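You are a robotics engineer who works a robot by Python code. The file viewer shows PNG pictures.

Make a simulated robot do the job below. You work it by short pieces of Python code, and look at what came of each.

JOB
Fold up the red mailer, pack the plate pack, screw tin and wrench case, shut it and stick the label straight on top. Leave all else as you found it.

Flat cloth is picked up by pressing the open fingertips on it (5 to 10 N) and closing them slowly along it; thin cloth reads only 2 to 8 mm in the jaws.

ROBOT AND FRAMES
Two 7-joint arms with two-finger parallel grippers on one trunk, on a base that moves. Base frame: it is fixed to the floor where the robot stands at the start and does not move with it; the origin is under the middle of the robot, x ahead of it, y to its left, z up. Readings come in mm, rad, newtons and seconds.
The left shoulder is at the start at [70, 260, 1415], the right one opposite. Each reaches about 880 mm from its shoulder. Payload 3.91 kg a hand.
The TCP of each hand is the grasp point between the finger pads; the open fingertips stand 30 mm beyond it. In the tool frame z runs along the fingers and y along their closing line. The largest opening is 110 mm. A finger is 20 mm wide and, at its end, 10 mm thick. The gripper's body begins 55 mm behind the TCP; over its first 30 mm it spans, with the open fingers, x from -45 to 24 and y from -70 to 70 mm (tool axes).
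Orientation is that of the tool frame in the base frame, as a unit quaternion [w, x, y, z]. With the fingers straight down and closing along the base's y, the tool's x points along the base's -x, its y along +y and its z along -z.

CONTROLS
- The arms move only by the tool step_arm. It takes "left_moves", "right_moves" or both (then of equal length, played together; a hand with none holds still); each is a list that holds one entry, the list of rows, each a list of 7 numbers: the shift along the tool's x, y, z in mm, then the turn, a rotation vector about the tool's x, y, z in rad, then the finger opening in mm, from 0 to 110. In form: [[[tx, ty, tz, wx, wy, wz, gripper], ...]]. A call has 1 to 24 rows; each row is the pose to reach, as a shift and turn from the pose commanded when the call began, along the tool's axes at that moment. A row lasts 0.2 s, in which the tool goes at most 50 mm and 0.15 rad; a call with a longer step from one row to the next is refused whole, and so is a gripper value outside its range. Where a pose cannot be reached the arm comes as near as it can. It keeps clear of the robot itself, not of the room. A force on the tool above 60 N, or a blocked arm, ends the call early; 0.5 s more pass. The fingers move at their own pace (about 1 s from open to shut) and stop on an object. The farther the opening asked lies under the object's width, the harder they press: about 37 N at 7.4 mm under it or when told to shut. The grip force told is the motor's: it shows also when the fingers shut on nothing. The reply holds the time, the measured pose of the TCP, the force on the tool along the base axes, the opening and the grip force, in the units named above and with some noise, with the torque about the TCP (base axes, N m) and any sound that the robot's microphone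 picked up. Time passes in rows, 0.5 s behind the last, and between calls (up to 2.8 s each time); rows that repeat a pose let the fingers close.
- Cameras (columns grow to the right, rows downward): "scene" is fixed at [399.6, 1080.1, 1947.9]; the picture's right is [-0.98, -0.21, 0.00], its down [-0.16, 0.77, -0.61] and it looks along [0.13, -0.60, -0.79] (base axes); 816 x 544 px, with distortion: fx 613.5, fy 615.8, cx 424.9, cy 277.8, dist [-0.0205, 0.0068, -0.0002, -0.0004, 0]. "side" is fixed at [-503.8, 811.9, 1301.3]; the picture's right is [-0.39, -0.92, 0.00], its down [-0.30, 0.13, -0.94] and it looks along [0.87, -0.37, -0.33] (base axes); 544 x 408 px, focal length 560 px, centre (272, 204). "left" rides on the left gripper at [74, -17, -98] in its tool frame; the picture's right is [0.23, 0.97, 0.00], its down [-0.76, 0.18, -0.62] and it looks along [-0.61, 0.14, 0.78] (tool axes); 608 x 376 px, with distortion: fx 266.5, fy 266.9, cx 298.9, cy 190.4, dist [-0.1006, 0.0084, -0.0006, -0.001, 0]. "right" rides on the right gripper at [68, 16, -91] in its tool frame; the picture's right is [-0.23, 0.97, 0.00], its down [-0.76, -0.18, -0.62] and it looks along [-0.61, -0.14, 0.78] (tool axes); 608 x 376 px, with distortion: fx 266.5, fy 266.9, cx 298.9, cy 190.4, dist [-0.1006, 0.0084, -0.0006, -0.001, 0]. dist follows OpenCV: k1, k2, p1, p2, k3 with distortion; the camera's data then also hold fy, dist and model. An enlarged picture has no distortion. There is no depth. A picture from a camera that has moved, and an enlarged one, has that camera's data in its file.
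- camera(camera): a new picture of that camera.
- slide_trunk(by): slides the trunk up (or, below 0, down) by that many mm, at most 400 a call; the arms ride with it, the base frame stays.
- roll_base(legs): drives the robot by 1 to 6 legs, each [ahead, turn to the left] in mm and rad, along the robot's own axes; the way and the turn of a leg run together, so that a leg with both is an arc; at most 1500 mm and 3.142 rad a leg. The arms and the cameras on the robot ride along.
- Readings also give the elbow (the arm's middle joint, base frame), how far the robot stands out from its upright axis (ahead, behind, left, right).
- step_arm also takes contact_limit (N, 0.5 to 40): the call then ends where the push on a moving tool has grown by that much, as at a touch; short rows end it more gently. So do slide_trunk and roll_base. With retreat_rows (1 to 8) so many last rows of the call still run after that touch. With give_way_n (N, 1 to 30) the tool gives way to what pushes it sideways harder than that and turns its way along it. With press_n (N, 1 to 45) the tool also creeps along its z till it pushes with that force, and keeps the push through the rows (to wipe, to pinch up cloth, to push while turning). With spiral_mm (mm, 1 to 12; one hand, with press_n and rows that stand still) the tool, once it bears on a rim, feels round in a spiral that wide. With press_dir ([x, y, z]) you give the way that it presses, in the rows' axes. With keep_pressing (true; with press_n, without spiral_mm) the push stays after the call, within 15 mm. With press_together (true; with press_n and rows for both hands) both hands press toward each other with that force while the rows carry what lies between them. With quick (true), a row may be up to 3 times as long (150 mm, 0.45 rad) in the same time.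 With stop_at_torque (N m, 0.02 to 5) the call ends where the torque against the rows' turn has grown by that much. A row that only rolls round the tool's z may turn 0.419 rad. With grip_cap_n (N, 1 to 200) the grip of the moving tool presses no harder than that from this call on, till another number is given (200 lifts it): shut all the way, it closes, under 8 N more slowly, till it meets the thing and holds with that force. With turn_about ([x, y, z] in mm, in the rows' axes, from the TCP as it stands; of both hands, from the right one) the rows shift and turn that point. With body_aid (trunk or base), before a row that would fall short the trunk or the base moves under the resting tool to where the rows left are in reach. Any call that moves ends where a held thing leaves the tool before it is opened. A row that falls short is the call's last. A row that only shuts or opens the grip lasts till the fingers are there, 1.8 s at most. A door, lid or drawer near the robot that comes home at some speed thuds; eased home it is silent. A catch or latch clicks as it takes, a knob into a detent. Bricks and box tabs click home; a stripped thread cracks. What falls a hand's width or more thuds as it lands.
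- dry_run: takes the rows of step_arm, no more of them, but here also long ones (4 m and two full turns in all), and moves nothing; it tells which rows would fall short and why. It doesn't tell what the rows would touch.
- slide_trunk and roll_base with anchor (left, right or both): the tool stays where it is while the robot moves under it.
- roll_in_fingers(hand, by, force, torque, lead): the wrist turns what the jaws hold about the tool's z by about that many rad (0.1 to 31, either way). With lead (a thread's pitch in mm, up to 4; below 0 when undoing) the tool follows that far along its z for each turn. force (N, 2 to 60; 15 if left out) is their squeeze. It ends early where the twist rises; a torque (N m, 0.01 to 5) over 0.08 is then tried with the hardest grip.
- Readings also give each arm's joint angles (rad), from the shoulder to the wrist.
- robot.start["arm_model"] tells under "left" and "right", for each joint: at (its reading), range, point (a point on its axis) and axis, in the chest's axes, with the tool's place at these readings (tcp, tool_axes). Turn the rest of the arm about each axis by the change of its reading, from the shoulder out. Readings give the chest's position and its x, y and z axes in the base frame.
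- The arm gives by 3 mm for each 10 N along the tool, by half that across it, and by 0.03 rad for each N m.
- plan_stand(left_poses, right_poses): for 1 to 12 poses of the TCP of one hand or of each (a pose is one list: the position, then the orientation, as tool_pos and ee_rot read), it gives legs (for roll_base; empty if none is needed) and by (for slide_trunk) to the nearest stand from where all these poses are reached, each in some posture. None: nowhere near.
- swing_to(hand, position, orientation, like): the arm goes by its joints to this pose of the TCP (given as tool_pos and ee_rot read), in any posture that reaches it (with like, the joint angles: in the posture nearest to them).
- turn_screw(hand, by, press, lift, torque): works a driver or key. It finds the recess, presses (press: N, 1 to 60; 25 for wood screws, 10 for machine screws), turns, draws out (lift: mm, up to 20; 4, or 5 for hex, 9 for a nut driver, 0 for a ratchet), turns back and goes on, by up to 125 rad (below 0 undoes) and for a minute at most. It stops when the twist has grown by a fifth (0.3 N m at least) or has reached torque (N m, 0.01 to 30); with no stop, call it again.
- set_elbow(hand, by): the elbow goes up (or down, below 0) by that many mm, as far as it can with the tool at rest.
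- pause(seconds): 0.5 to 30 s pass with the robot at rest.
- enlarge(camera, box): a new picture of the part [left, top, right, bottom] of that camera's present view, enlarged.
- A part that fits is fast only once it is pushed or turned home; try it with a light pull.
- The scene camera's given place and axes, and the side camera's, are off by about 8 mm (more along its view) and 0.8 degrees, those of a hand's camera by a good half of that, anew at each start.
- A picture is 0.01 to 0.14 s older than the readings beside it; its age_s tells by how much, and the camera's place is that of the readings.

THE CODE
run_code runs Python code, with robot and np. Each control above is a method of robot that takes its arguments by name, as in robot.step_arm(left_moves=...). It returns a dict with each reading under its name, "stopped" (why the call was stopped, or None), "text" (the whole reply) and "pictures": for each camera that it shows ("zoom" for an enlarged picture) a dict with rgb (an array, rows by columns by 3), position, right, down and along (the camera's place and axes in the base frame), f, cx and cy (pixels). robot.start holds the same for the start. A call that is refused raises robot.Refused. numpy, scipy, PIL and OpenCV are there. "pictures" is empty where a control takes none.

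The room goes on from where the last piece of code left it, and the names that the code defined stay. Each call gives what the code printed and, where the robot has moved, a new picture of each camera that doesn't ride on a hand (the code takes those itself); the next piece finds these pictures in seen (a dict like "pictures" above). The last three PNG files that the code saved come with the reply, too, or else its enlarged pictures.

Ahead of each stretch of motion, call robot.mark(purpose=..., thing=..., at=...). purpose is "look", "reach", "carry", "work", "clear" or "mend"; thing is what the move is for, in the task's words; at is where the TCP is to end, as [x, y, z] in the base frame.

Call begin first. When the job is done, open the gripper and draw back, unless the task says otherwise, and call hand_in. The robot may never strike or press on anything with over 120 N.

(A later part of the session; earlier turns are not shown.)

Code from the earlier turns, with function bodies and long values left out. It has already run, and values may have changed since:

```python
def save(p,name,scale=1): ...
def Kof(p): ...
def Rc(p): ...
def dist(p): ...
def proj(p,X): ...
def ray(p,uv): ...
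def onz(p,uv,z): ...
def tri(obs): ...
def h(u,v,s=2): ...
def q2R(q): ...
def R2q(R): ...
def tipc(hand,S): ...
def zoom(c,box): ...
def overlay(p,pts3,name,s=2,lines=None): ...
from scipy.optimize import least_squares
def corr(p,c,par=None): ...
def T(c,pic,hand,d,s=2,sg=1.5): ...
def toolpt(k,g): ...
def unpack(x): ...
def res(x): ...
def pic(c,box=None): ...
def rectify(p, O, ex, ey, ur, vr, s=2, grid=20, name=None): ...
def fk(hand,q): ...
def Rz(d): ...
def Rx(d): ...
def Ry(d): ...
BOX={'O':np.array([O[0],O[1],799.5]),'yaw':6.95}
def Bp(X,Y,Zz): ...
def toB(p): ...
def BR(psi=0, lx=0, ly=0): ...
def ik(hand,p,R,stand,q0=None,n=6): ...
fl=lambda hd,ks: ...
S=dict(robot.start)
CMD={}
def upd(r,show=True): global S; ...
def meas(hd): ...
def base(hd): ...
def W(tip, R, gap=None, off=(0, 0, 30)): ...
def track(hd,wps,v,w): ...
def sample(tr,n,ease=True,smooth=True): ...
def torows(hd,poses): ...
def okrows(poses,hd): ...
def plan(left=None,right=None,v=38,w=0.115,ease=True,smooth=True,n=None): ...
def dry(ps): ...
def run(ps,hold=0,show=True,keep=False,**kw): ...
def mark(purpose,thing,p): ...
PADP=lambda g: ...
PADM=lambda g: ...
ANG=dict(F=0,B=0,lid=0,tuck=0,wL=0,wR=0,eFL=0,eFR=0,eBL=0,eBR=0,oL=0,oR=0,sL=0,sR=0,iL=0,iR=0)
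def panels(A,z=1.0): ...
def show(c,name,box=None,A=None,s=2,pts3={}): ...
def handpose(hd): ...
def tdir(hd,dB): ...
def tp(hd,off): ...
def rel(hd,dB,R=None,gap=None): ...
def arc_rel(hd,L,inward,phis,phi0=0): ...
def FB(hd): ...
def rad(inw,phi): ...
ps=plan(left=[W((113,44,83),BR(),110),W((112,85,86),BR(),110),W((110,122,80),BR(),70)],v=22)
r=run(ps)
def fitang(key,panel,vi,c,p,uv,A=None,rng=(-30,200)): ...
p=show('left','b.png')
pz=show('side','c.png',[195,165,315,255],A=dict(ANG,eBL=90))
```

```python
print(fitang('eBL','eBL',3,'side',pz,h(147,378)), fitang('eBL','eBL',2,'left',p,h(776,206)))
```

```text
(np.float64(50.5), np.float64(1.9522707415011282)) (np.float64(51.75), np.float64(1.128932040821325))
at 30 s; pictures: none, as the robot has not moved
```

```python
g=70; RV=BR()
def pol(Y0,r,phi,s=1,z0=1.0,th=1.2):
    f=np.radians(phi); return (Y0+s*(r*np.cos(f)+th*np.sin(f)), z0+r*np.sin(f)-th*np.cos(f))
wp=[W((111,173,68),RV,g,PADP(g)),W((111,173,44),RV,g,PADP(g))]
for f in(60,75): 
    y,z=pol(120,74,f); wp.append(W((111,y,z-17),RV,g,PADP(g)))
for f in(90,110,130,150):
    y,z=pol(120,56,f); wp.append(W((111,y,z),RV,g,PADP(g)))
ps=plan(left=wp,v=16)
mark('work','red mailer',ps['left'][-1][0])
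r=run(ps,keep=True); print(tp('left',PADP(g)))
pz1=show('side','a.png',[215,175,305,242],A=dict(ANG,eBL=150))
wp=[]
for f in(130,110,90):
    y,z=pol(120,56,f); wp.append(W((111,y,z),RV,g,PADP(g)))
wp.append(W((111,156,40),RV,g,PADP(g)))
ps=plan(left=wp,v=18)
mark('reach','red mailer',ps['left'][-1][0])
r=run(ps); print(tp('left',PADP(g)))
p=show('left','b.png'); pz=show('side','c.png',[195,165,315,255],A=dict(ANG,eBL=90))
```

```text
t 32.7 stopped: None
  left B tcp [110.1  35.8  62.3] tip [110.1  35.8  32.3] F [1.  1.7 0.6] gap 69.9 0.0 q [1.26, -0.26, -2.25, 0.28, -1.08, 0.45, 2.3]
  right B tcp [-18.9 -47.6  33.7] tip [ -8.3 -47.7   5.6] F [ 1.  -7.1 22.6] gap 79.8 0.2 q [0.36, -0.03, -0.92, 1.48, 0.34, -1.51, 0.61]
  >> left joints allow a turn about the tool's z of: [5.76, -0.698]
[110.1  70.8  32.3]
t 34.4 stopped: None
  left B tcp [109.  118.7  70.9] tip [108.9 118.7  40.9] F [0.1 0.3 0.2] gap 69.8 0.0 q [1.32, 0.07, -1.92, 0.68, -1.15, 0.13, 2.22]
  right B tcp [-18.9 -47.6  33.7] tip [ -8.3 -47.7   5.6] F [ 1.7 -6.4 22.5] gap 79.8 0.1 q [0.36, -0.03, -0.92, 1.48, 0.34, -1.52, 0.61]
  >> left joints allow a turn about the tool's z of: [5.76, -1.222]
[108.9 153.7  40.8]
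at 34 s; pictures: scene, side, a.png, b.png, c.png
```

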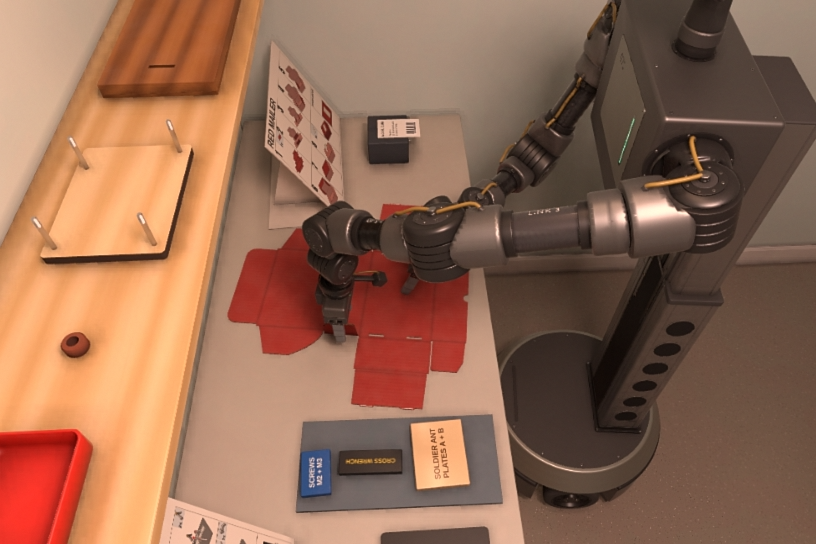

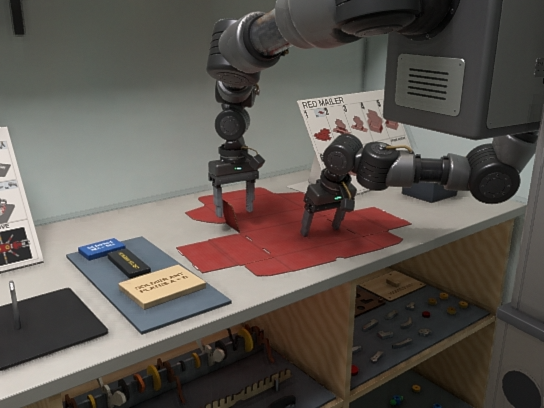

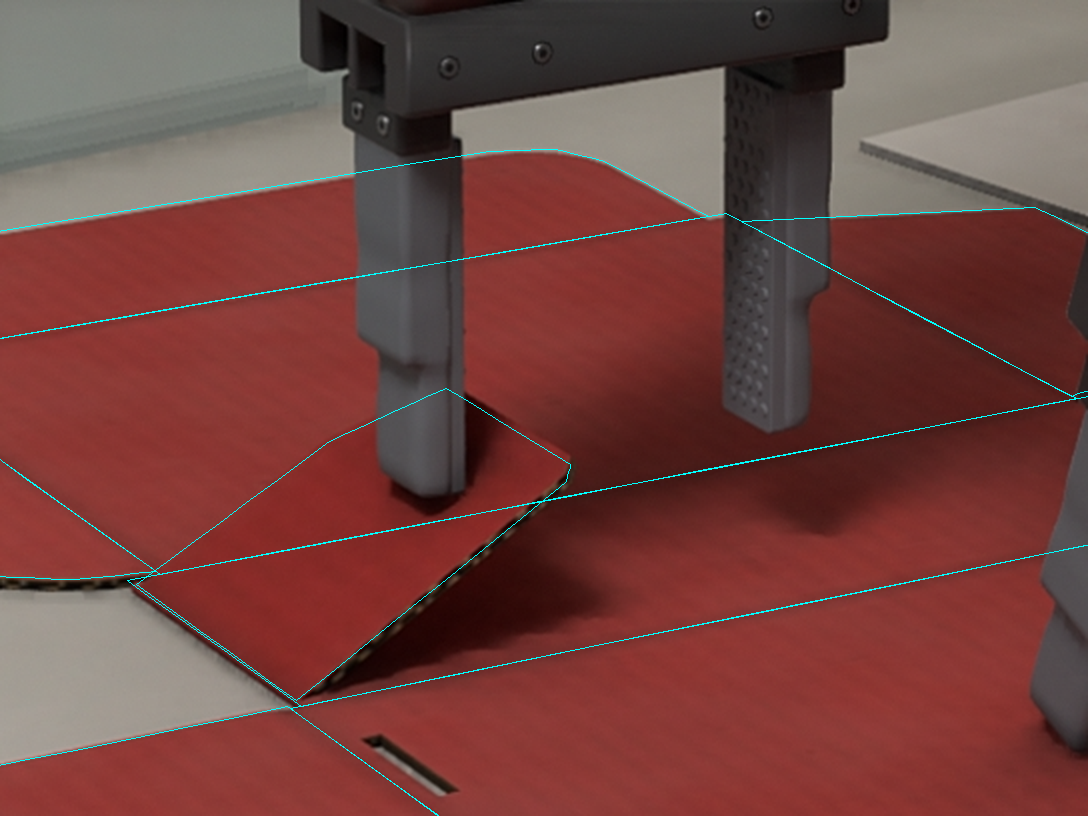

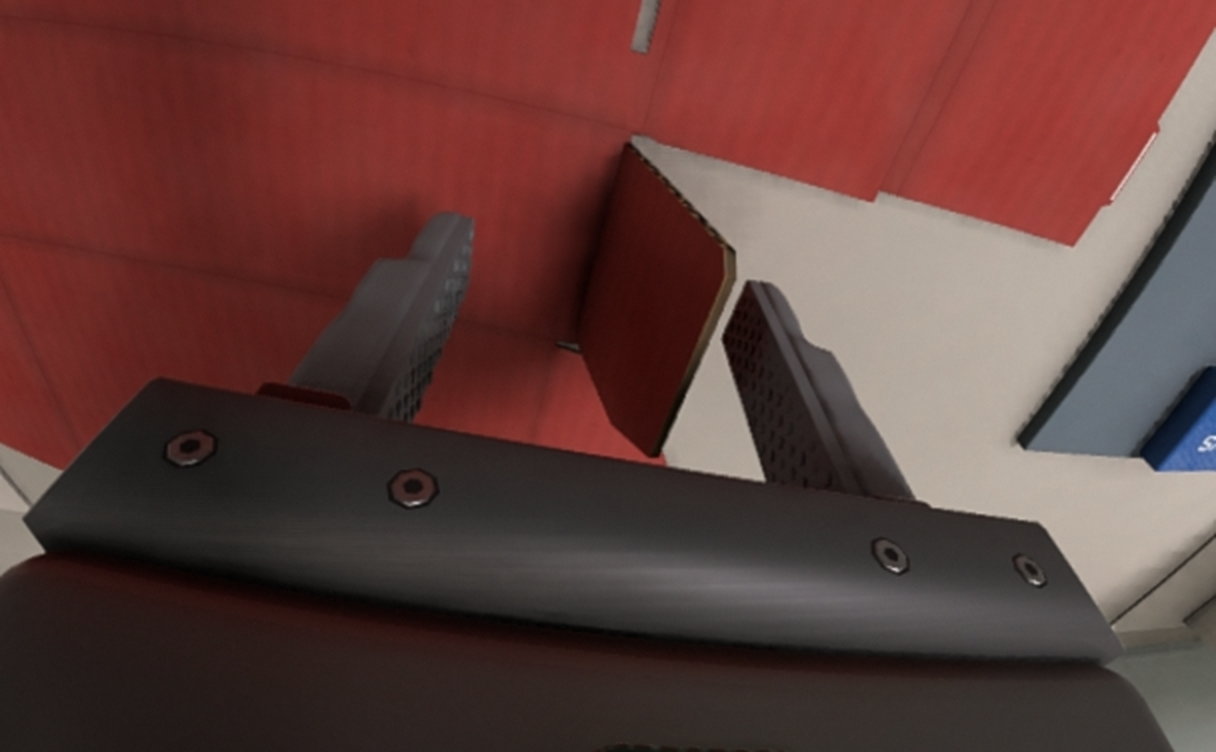

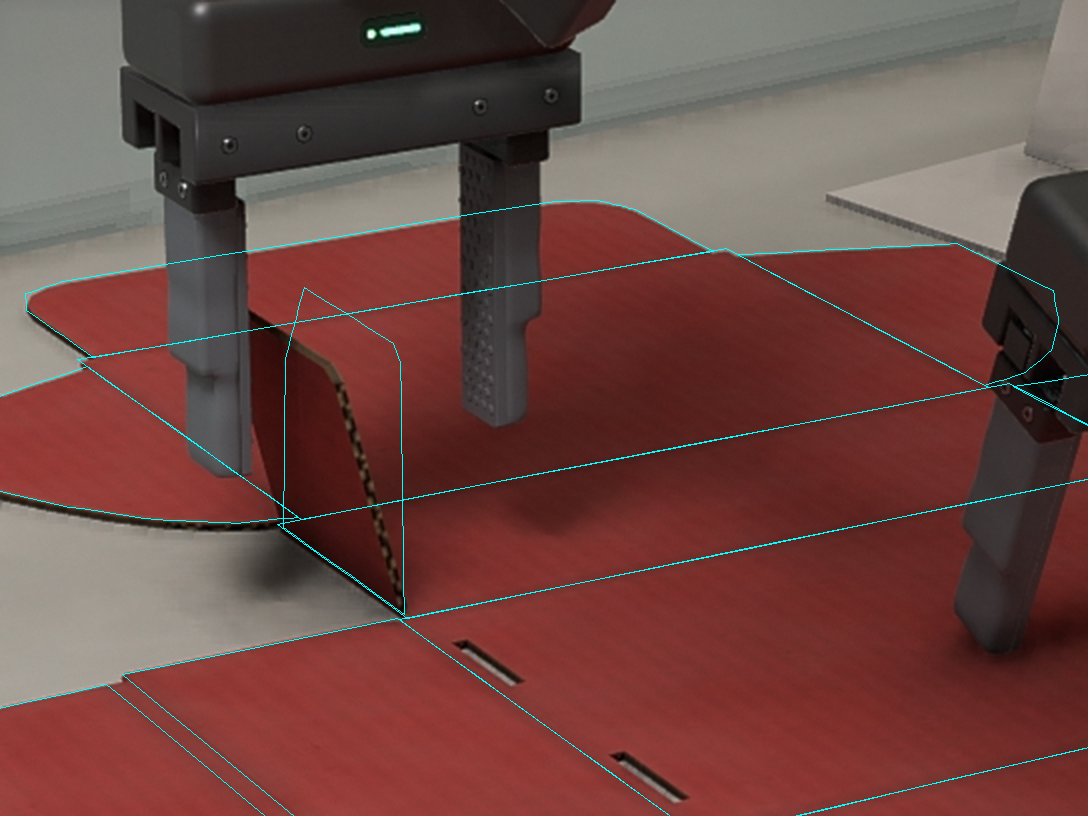

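```python
print(fitang('eBL','eBL',2,'side',pz,h(327,362)), fitang('eBL','eBL',3,'left',p,h(655,455)), fitang('eBL','eBL',2,'side',pz1,h(569,458)))
```

```text
(np.float64(75.25), np.float64(1.1260234654061807)) (np.float64(74.75), np.float64(1.499329812931668)) (np.float64(148.75), np.float64(0.8811652346646764))
at 34 s; pictures: none, as the robot has not moved
```

```python
g=40; RV=BR(0,-8); OF=(10,g/2,30)
wp=[W((99,138,50),BR(0,-3),g,OF)]
for f in(95,115,135,155,174):
    y,z=pol(120,56,f); wp.append(W((99,y,z+(1 if f>170 else 0)),RV,g,OF))
ps=plan(left=wp,v=20); dry(ps)
mark('work','red mailer',ps['left'][-1][0])
r=run(ps,keep=True); print(tp('left',OF))
pz1=show('side','a.png',[215,175,305,242],A=dict(ANG,eBL=174))
```

```text
dry(6 rows): every row is in reach
t 36.0 stopped: None
  left B tcp [107.   45.3  43.8] tip [111.1  45.4  14.1] F [-0.  -0.1  0.7] gap 40.0 0.1 q [1.26, -0.02, -1.91, 0.73, -1.03, -0.07, 2.35]
  right B tcp [-18.9 -47.5  33.7] tip [ -8.3 -47.6   5.6] F [ 0.5 -7.  22.3] gap 79.8 0.0 q [0.37, -0.03, -0.92, 1.48, 0.34, -1.52, 0.61]
  >> left joints allow a turn about the tool's z of: [5.76, -3.142]
[101.2  65.4  12.8]
at 36 s; pictures: scene, side, a.png
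```

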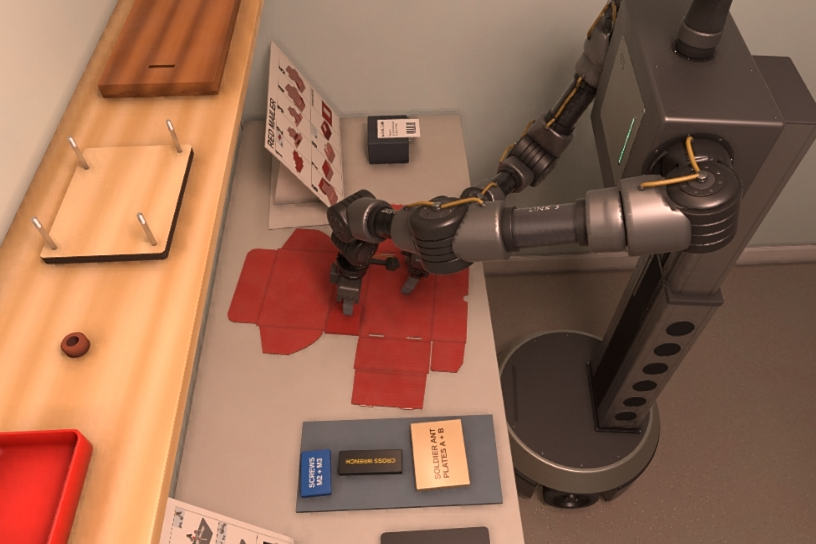

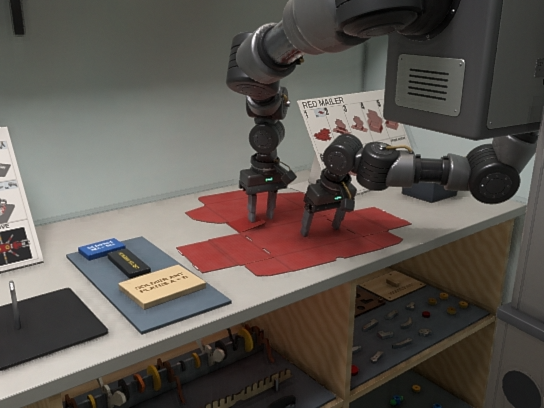

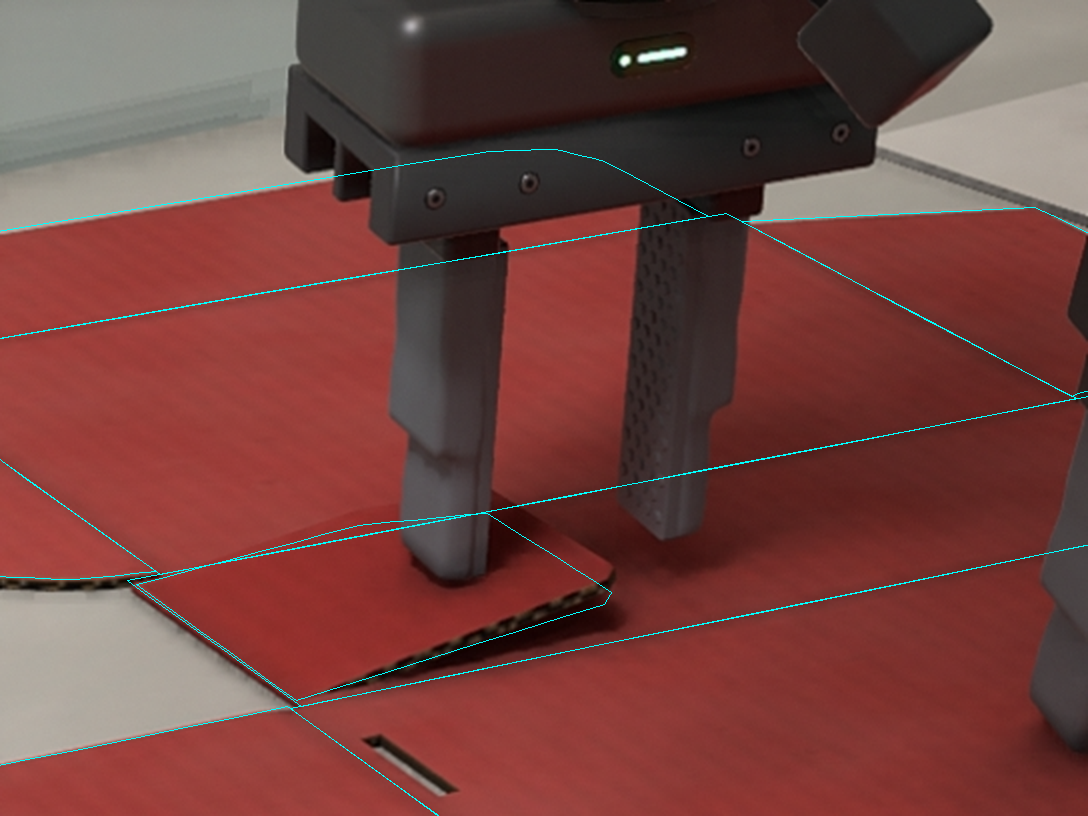

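```python
def base(hd):
    if hd in CMD: return CMD[hd]
    p,R=meas(hd); F=R.T@np.array(S[hd+'_force'])
    if np.linalg.norm(F)>3: p=p-R@(F*np.array([.15,.15,.3]))
    return p,R
ps=plan(left=[rel('left',(0,0,-3.5))],v=3)
r=run(ps,keep=True); print(tp('left',OF))
wp=[]
for f in(150,125):
    y,z=pol(120,56,f); wp.append(W((99,y,z),RV,g,OF))
LF=BR(-90,-1.6)
wp+=[W((95,85,88),BR(-10,-6),g),W((30,85,90),BR(-35,-4),110),W((-80,85,45),BR(-80,-2),110),W((-161,85,6),LF,110,PADM(110))]
ps=plan(left=wp); n=len(ps['left']); print(n)
RH=BR()
pr_=plan(right=[W((-8,-48,14),BR(0,-17),80),W((14,-60,12),BR(0,-3),80),W((14,-60,7),RH,80)],n=n-5)['right']
b=base('right'); ps['right']=[(b[0],b[1],80)]*5+pr_
dry(ps)
```

```text
t 36.7 stopped: None
  left B tcp [108.   46.3  40.6] tip [112.2  46.4  10.9] F [-0.5  0.5  6.2] gap 40.2 0.0 q [1.26, -0.03, -1.91, 0.72, -1.02, -0.07, 2.35]
  right B tcp [-19.  -47.5  33.7] tip [ -8.4 -47.5   5.6] F [ 3.1 -5.8 21.7] gap 79.8 0.0 q [0.37, -0.03, -0.92, 1.48, 0.34, -1.52, 0.61]
  >> left joints allow a turn about the tool's z of: [5.76, -3.142]
[102.3  66.4   9.6]
16
dry(16 rows): every row is in reach
at 37 s; pictures: scene, side
```

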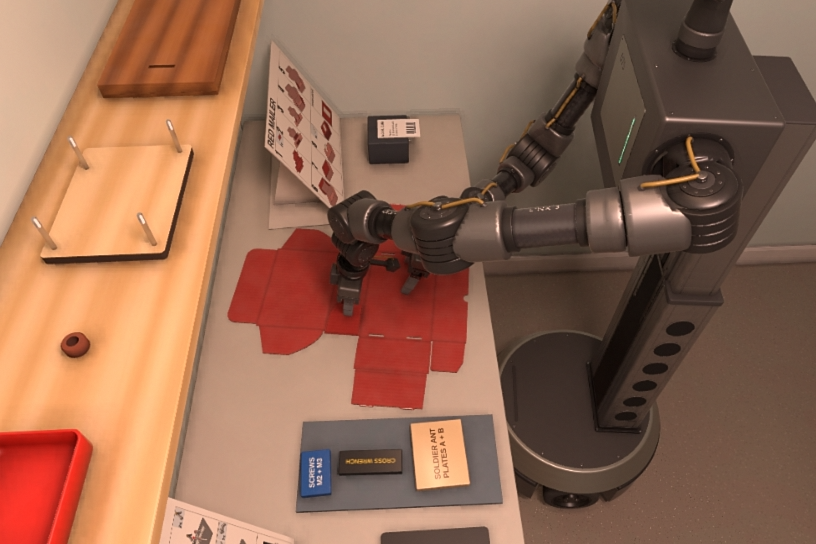

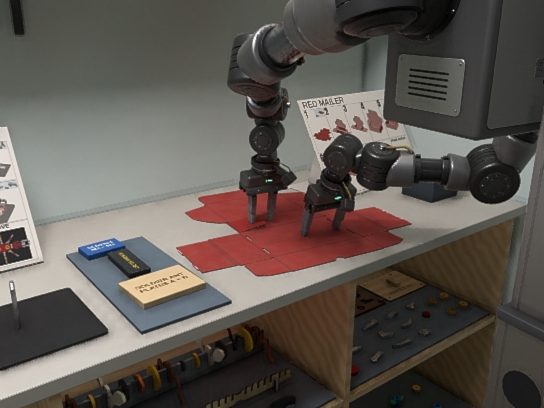

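```python
mark('reach','red mailer',ps['left'][-1][0])
r=run(ps,hold=1); print(tp('left',PADM(110)),tp('left',PADP(110)))
def hold(hd,F=22,dz=None):
    p=tp(hd,(0,0,30)); ps=plan(**{hd:[rel(hd,(0,0,-(p[2]-1) if dz is None else dz))]},v=4,ease=False)
    mark('work','red mailer',ps[hd][-1][0])
    return run(ps,hold=3,press_n=F,press_dir=tdir(hd,(0,0,-1)),keep_pressing=True)
r=hold('right')
p=show('left','b.png',A=dict(ANG,eBL=90)); pz=show('side','c.png',[185,165,345,285],A=dict(ANG,eBL=90))
```

```text
t 42.5 stopped: None
  left B tcp [-107.    86.6   41.4] tip [-106.1   86.8   11.4] F [-0.7  0.3 -0.1] gap 109.8 0.0 q [1.35, 0.26, -2.12, 1.78, -1.01, -0.37, 1.46]
  right B tcp [ 13.4 -58.9  32.6] tip [ 13.1 -58.9   2.6] F [ 0.2 -0.6  1.5] gap 79.7 0.2 q [0.62, -0.23, -0.24, 0.93, -1.19, -1.61, 1.54]
  >> left joints allow a turn about the tool's z of: [4.538, -1.571] | right joints allow a turn about the tool's z of: [0.175, -6.109]
[-161.1   86.5    9.8] [-51.1  87.   13.1]
t 43.5 stopped: None
  left B tcp [-107.7   88.8   42.6] tip [-106.7   89.    12.6] F [0.4 0.3 0.3] gap 109.8 0.0 q [1.34, 0.26, -2.12, 1.78, -1.01, -0.37, 1.46]
  right B tcp [ 13.5 -58.6  32.3] tip [ 13.5 -58.6   2.3] F [-3.8 -1.7 23.3] gap 79.7 0.0 q [0.62, -0.22, -0.26, 0.92, -1.17, -1.59, 1.53]
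  >> right joints allow a turn about the tool's z of: [0.524, -6.109]
at 43 s; pictures: scene, side, b.png, c.png
```

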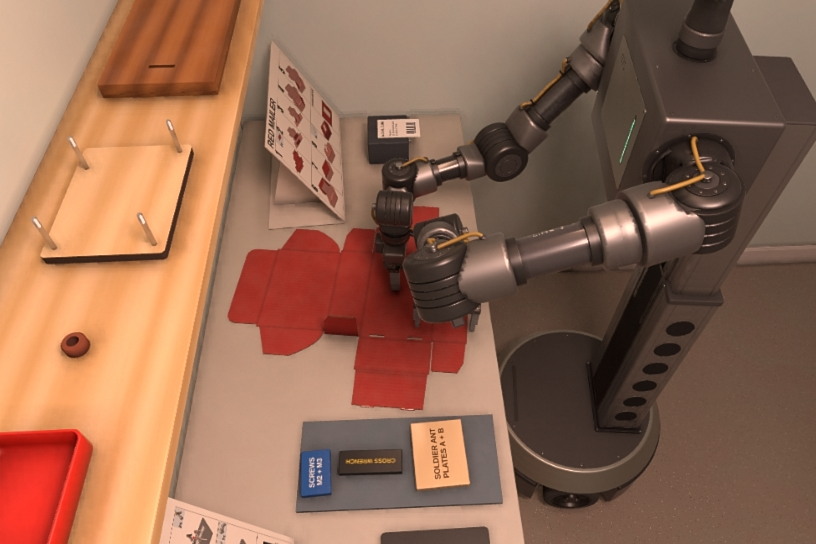

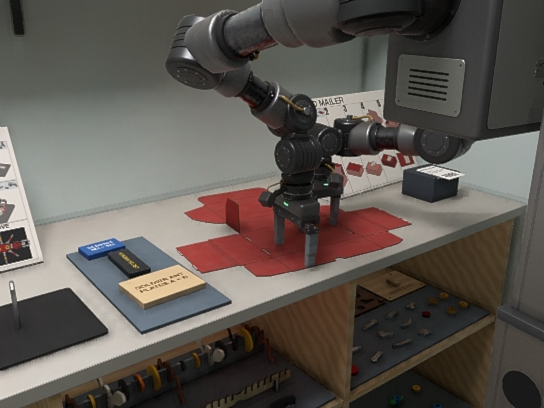

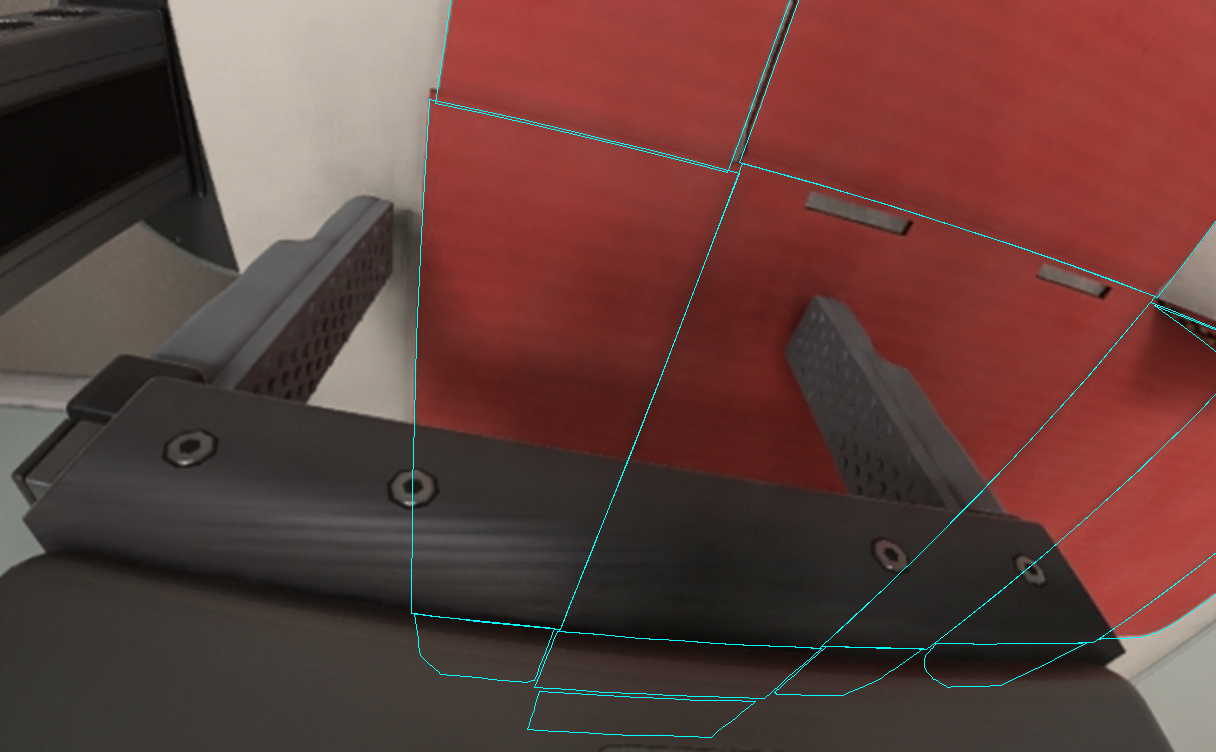

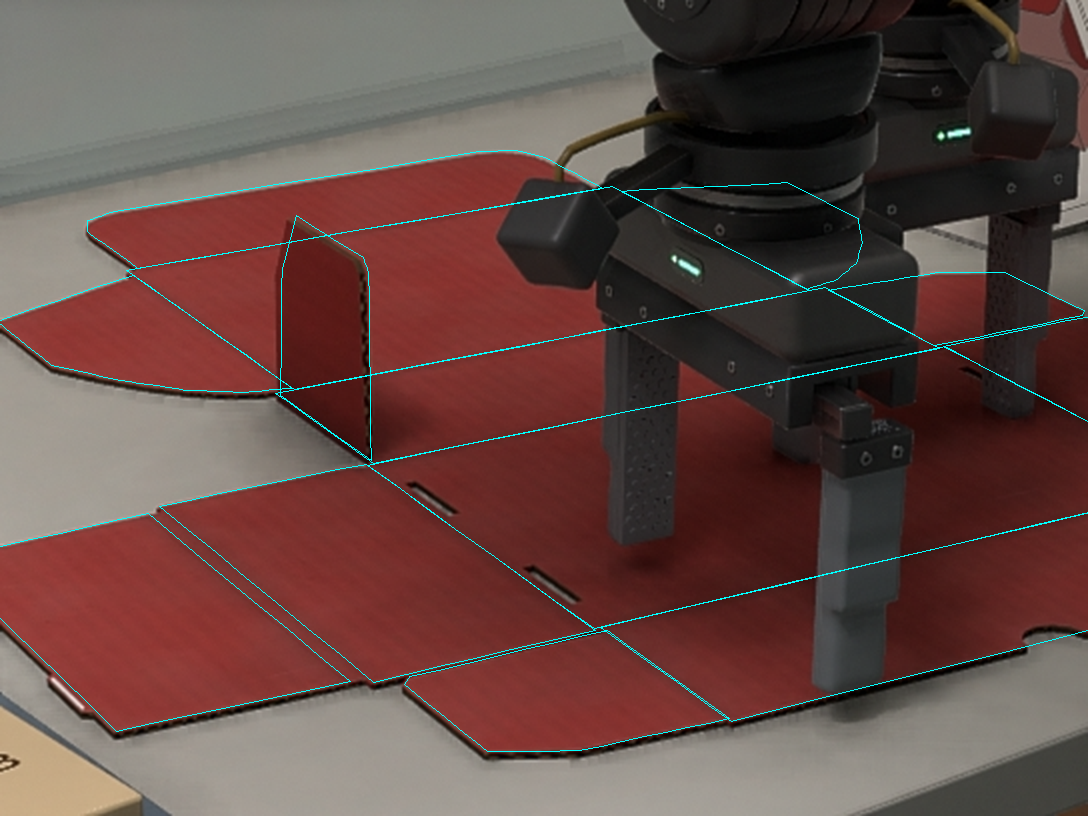

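```python
ANG['eBL']=87
def edge_lift(hd,off,inw,L,edge,segs,push=9,down=5):
    # off: pad edge in tool axes, inw: inward direction (box), edge: box coordinate of the edge along -inw
    inw=np.array(inw,float); pp=tp(hd,off); out=pp@(-inw)-edge
    ps=plan(**{hd:[rel(hd,inw*(out-3.5)+[0,0,-(pp[2]-0.5)])]},v=4,ease=False)
    mark('reach','red mailer',ps[hd][-1][0])
    run(ps,hold=3,press_n=down,press_dir=tdir(hd,(0,0,-1)),keep_pressing=True,show=False)
    pp=tp(hd,off); out=pp@(-inw)-edge; print('down',pp,FB(hd))
    if pp[2]>1.0 or out<0.5: print('not on the bench'); return False
    ps=plan(**{hd:[rel(hd,inw*(out+0.5))]},v=2,ease=False)
    mark('work','red mailer',ps[hd][-1][0])
    run(ps,hold=3,press_n=push,press_dir=tdir(hd,inw),keep_pressing=True,show=False)
    pp=tp(hd,off); print('edge',pp,FB(hd))
    if pp[2]>0.9 or abs(pp@(-inw)-edge)>2.5: print('edge not as expected'); return False
    f0=0
    for phis,d,F in segs:
        ps={hd:arc_rel(hd,L,inw,phis,f0)}
        mark('work','red mailer',ps[hd][-1][0])
        r=run(ps,press_n=F,press_dir=tdir(hd,rad(inw,d)),keep_pressing=True,show=False)
        pp=tp(hd,off); u=pp@(-inw)-(edge-L); f0=np.degrees(np.arctan2(pp[2]-0.5,u)); rr=np.hypot(u,pp[2]-0.5)
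        print('seg',pp,FB(hd),'phi %.1f r %.1f'%(f0,rr),r['stopped'])
        if r['stopped'] or rr<L-4: return False
    return True
d=dry({'left':[W((-79-78*np.cos(f),87,1+78*np.sin(f)),LF,110,PADM(110)) for f in np.radians([20,50,80,108])]+[W((-79-r_*np.cos(np.radians(f)),87,2+r_*np.sin(np.radians(f))),LF,110,PADM(110)) for f,r_ in((135,76),(170,62))]})
if 'every row' in d['text']:
    ok=edge_lift('left',PADM(110),(1,0,0),77.5,156.5,[([2,6,11,15],0,6),([17,23,30,37,44,50],28,6),([55,62,70,78,86,94,102,108],76,6)],push=8.5)
    print(ok); upd(S)
    p=show('left','b.png'); pz=show('side','c.png',[205,165,365,285])
```

```text
dry(6 rows): every row is in reach
down [-160.1   87.1    0.1] [-0.7  0.2  3.4]
edge [-156.    87.    -0.3] [-7.8  1.9  5. ]
seg [-151.8   86.9   17.8] [ 0.8 -0.3 -0.2] phi 13.3 r 74.8 None
seg [-118.3   88.2   55.3] [0.3 0.3 0.3] phi 54.4 r 67.4 None
False
t 49.5 stopped: None
  left B tcp [-64.1  88.2  86.8] tip [-63.3  88.2  56.8] F [0.3 0.3 0.3] gap 109.8 0.0 q [1.44, 0.28, -2.06, 1.74, -1.07, -0.24, 1.41]
  right B tcp [ 13.9 -57.5  32.1] tip [ 13.8 -57.5   2.1] F [-2.5 -1.4 21.2] gap 79.7 0.0 q [0.62, -0.22, -0.26, 0.92, -1.17, -1.59, 1.54]
  >> left joints allow a turn about the tool's z of: [4.538, -1.745]
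at 49 s; pictures: scene, side, b.png, c.png
```

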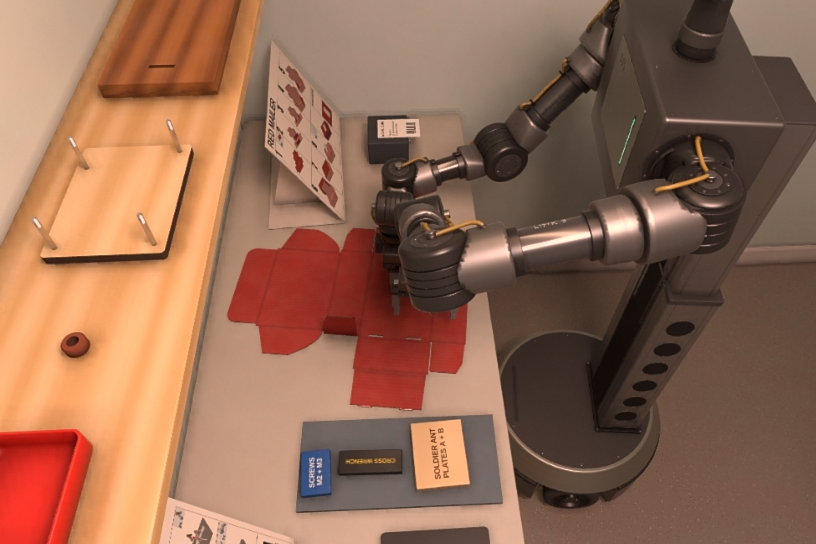

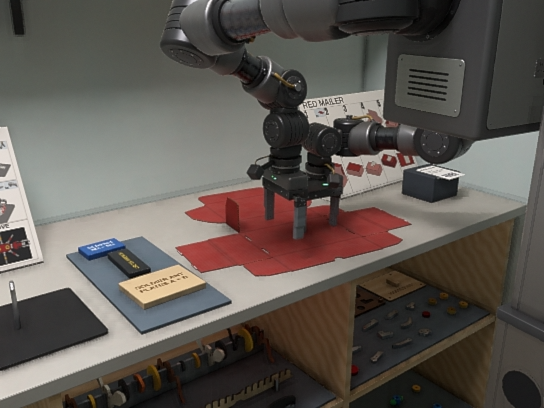

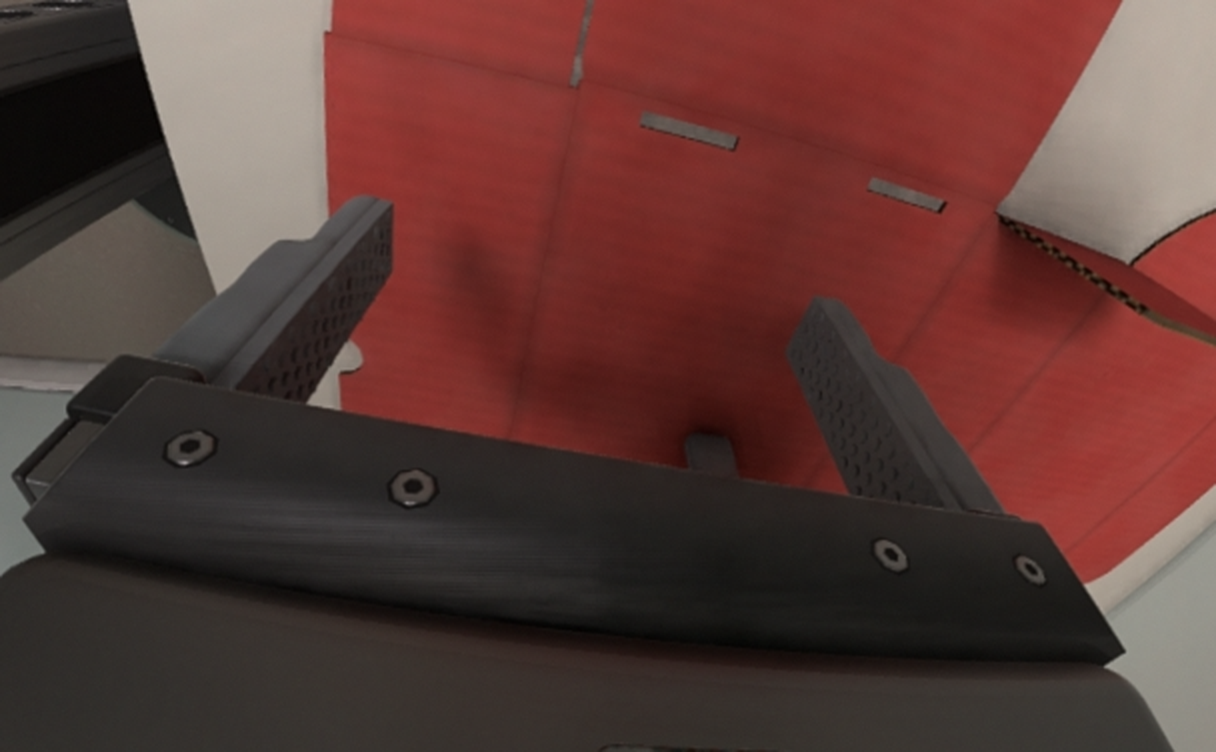

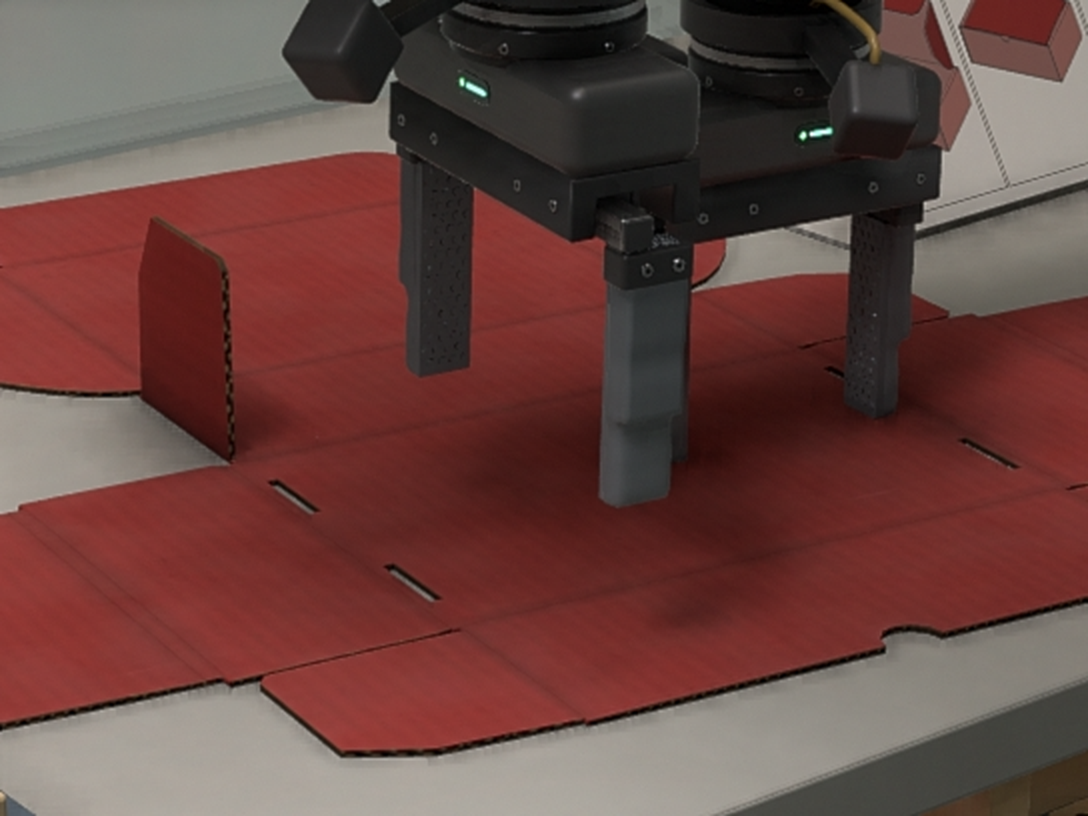

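```python
p=show('left','a.png',A=ANG); p2=show('right','b.png',A=ANG); pz=show('scene','c.png',[215,190,485,420],A=ANG)
```

```text
at 49 s; pictures: a.png, b.png, c.png
```

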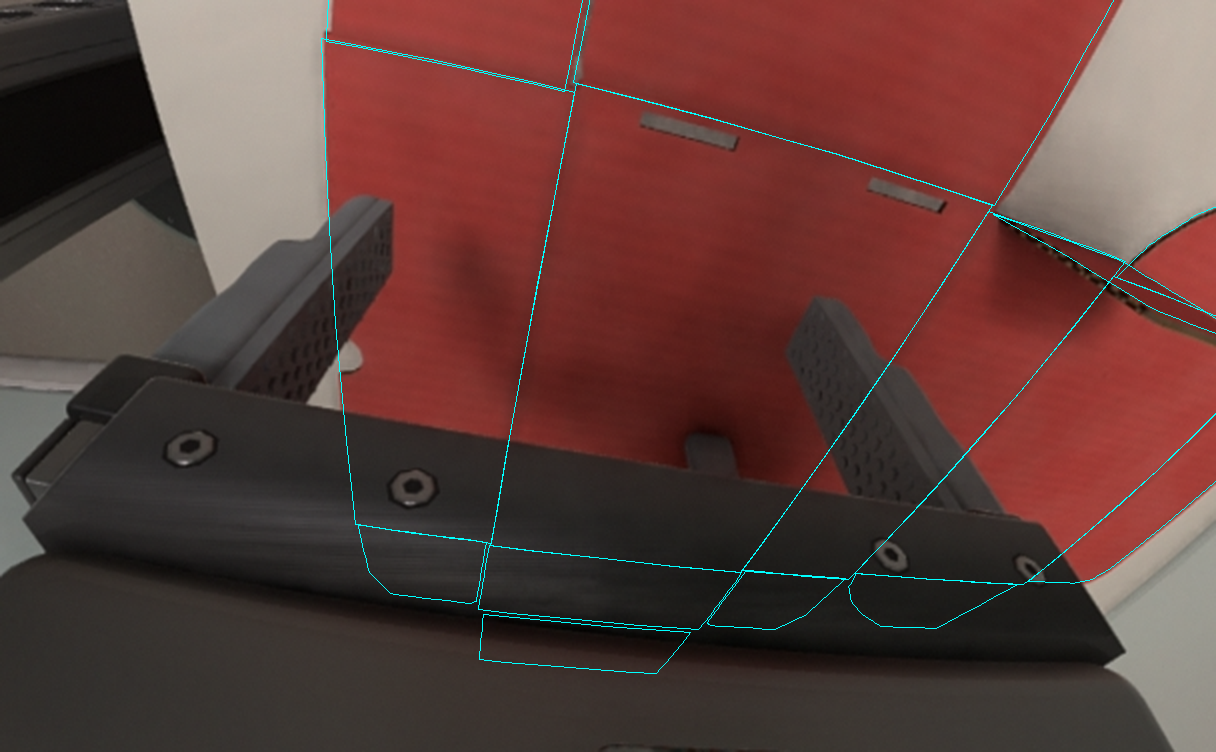

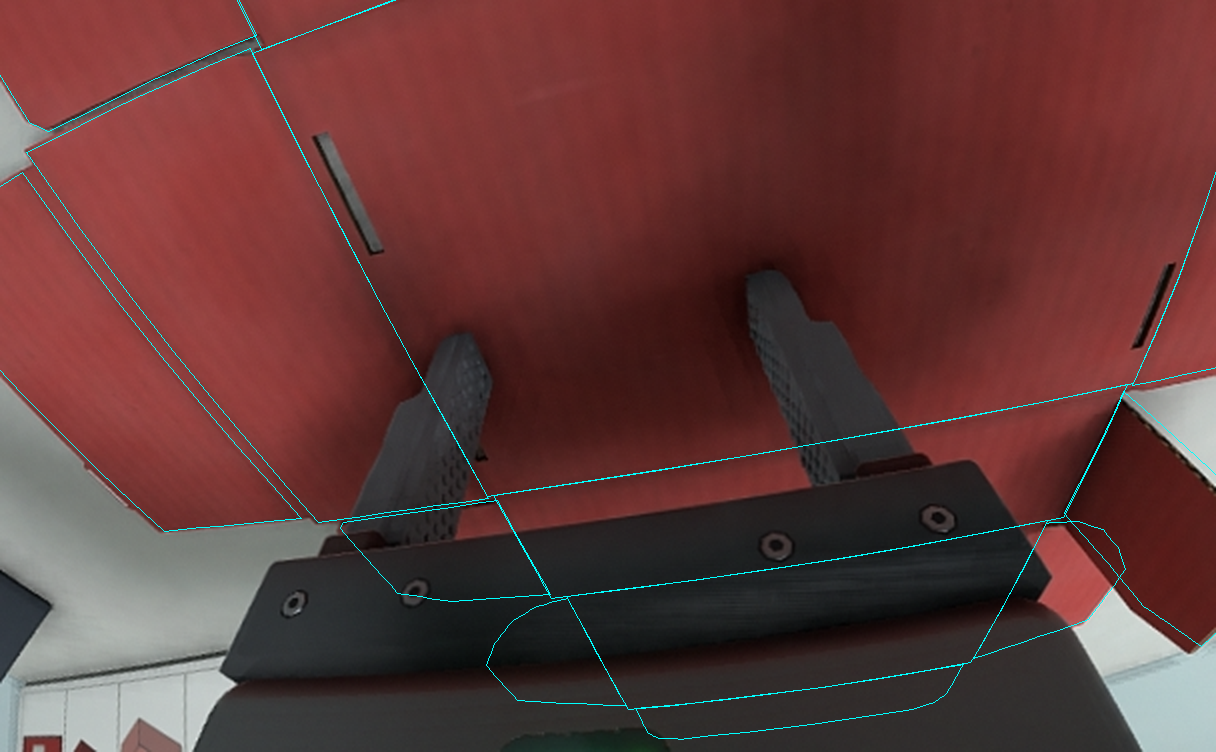

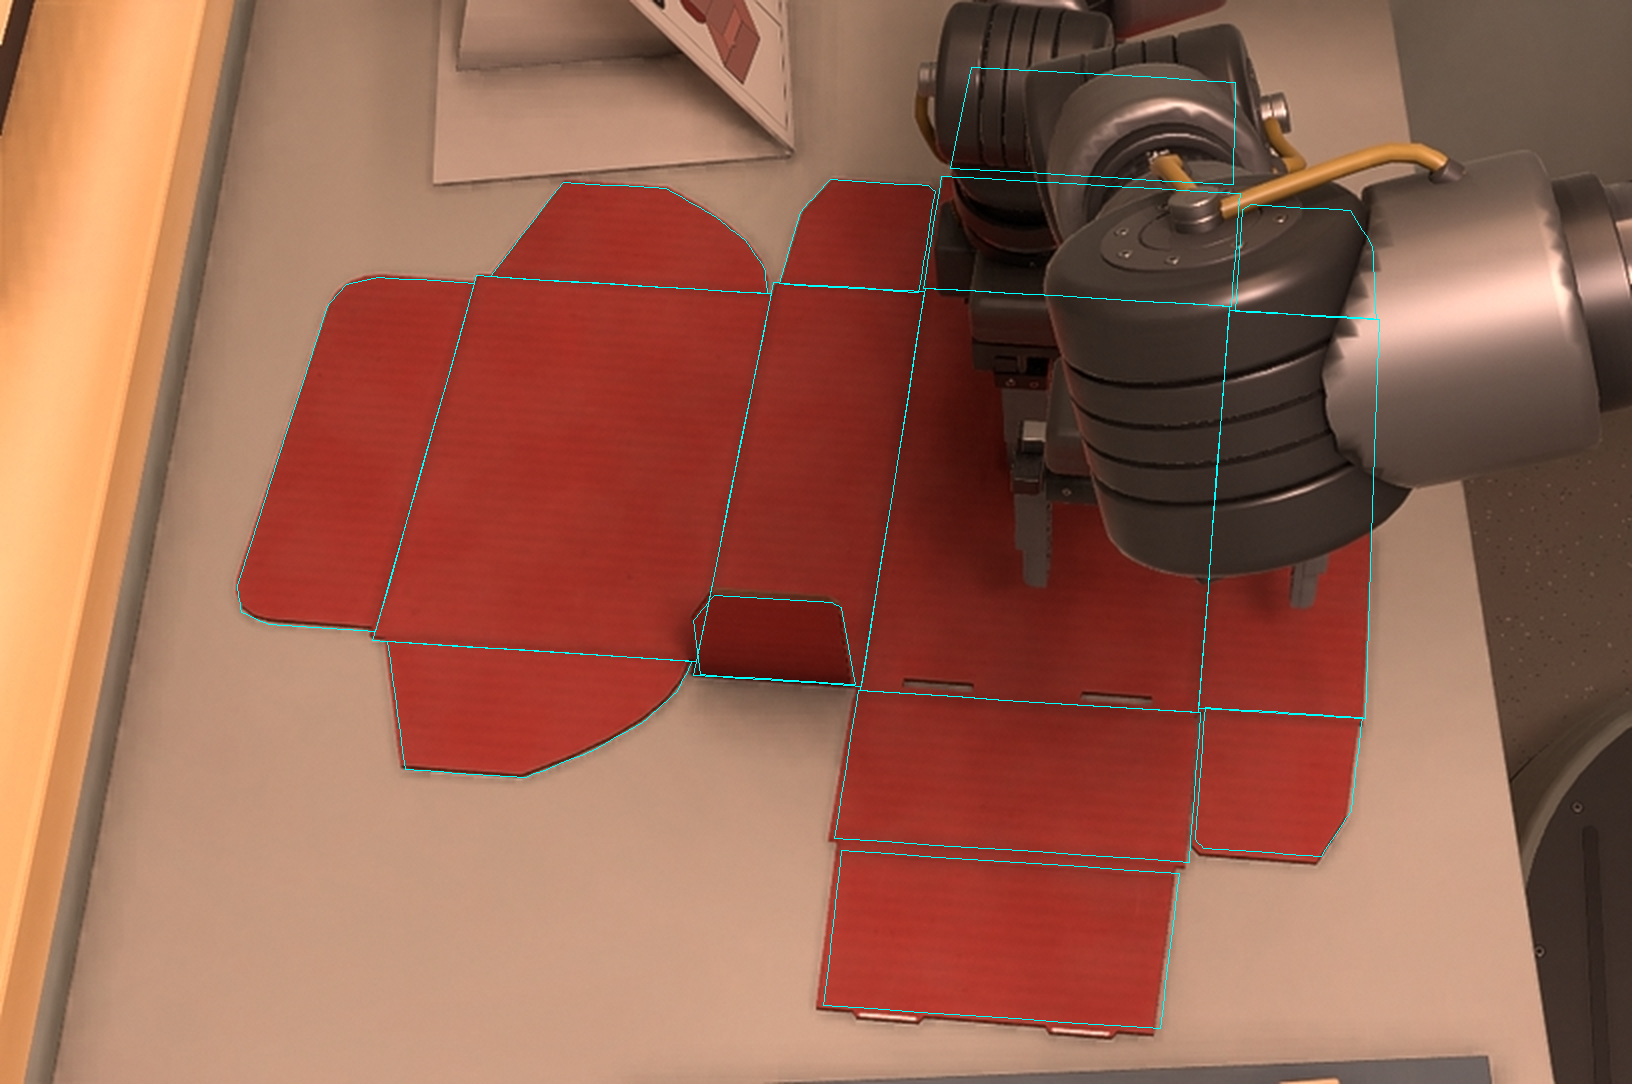

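```python
from scipy.ndimage import map_coordinates, gaussian_filter
def redness(p):
    a=gaussian_filter(p['rgb'].astype(float),(0.7,0.7,0)); return (a[...,0]-a[...,1])/(a.sum(2)+15), a.mean(2)
def samples(A,keys,step=6):
    P=panels(A,z=1.6); out=[]
    for k in keys:
        L=P[k]
        for i in range(len(L)-1):
            n=SN.setdefault((k,i),max(1,int(np.linalg.norm(L[i+1]-L[i])/step)))
            for t in(np.arange(n)+.5)/n: out.append((L[i]+(L[i+1]-L[i])*t,(L[i+1]-L[i])/np.linalg.norm(L[i+1]-L[i])))
    return np.array([o[0] for o in out]),np.array([o[1] for o in out])
SN={}
def fitbox(pics,keys,free=(),pose=True,A=None,rad_mm=(6,3,2),apply=True,minb=55):
    A=dict(A or ANG); O0=BOX['O'].copy(); y0=BOX['yaw']; x=np.r_[0,0,0,[A[f] for f in free]].astype(float)
    def setx(x):
        BOX['O']=O0+Rz(y0)@np.array([x[0],x[1],0])*pose; BOX['yaw']=y0+x[2]*pose
        for f,v in zip(free,x[3:]): A[f]=v
    RB=[redness(p) for p in pics]
    for rm in rad_mm:
        setx(x); X,D=samples(A,keys); M=[]
        for p,(rd,br) in zip(pics,RB):
            uv=proj(p,X); t=proj(p,X+D)-uv; t/=np.linalg.norm(t,axis=1,keepdims=True)+1e-9; nn=np.c_[-t[:,1],t[:,0]]
            sc_=p['f']/np.linalg.norm(X-p['position'],axis=1); H,Wd=rd.shape; idx=[];tg=[]
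            for i in range(len(X)):
                R_=max(3,rm*sc_[i]); ss=np.arange(-R_-3,R_+3.01,.25); q=uv[i]+ss[:,None]*nn[i]
                if q.min()<1 or q[:,0].max()>Wd-2 or q[:,1].max()>H-2: continue
                pr=map_coordinates(rd,q[:,::-1].T,order=1); pb=map_coordinates(br,q[:,::-1].T,order=1)
                a,b=pr[:5].mean(),pr[-5:].mean()
                if max(a,b)<0.27 or min(a,b)>0.17: continue
                if (pb[:5].mean() if a<b else pb[-5:].mean())<minb*1.6: continue
                if a<b: pr=pr[::-1];ss=ss[::-1]
                j=np.argmax(pr<(a+b)/2); idx.append(i); tg.append(uv[i]+ss[j]*nn[i])
            M.append((p,np.array(idx,int),np.array(tg).reshape(-1,2),nn,sc_))
        def f(x):
            setx(x); X,_=samples(A,keys)
            return np.concatenate([((proj(p,X[idx])-tg)*nn[idx]).sum(1)/sc_[idx] for p,idx,tg,nn,sc_ in M if len(idx)]+[(x-x0_)*0.01])
        x0_=x.copy(); so=least_squares(f,x,loss='soft_l1',f_scale=0.6,diff_step=None,x_scale=1.0); x=so.x
    setx(x); print('fit dX %.1f dY %.1f dyaw %.2f'%tuple(x[:3]),{f:round(v,1) for f,v in zip(free,x[3:])},'n',[len(m[1]) for m in M],'mad %.2f'%np.median(np.abs(so.fun)))
    if apply: ANG.update({f:A[f] for f in free})
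    else: BOX['O']=O0;BOX['yaw']=y0
    return x
allk=list(panels(ANG).keys()); flat=[k for k in allk if k!='eBL']
for pp_ in([pz],[pic('side',[170,170,420,290])],[p],[p2]): fitbox(pp_,flat,apply=False)
fitbox([pz,pic('side',[170,170,420,290]),p,p2],flat); print(BOX)
```

```text
fit dX 0.5 dY 2.1 dyaw -0.59 {} n [263] mad 0.24
fit dX -1.9 dY 2.5 dyaw -0.36 {} n [295] mad 0.28
fit dX -0.2 dY 1.2 dyaw -0.66 {} n [57] mad 0.21
fit dX 1.4 dY -1.7 dyaw -0.49 {} n [42] mad 0.24
fit dX 0.2 dY 2.0 dyaw -0.57 {} n [262, 290, 58, 43] mad 0.58
{'O': array([603.7, 265.9, 800.4]), 'yaw': np.float64(6.380194272288321)}
at 49 s; pictures: 109_zoom.png, 110_zoom.png
```

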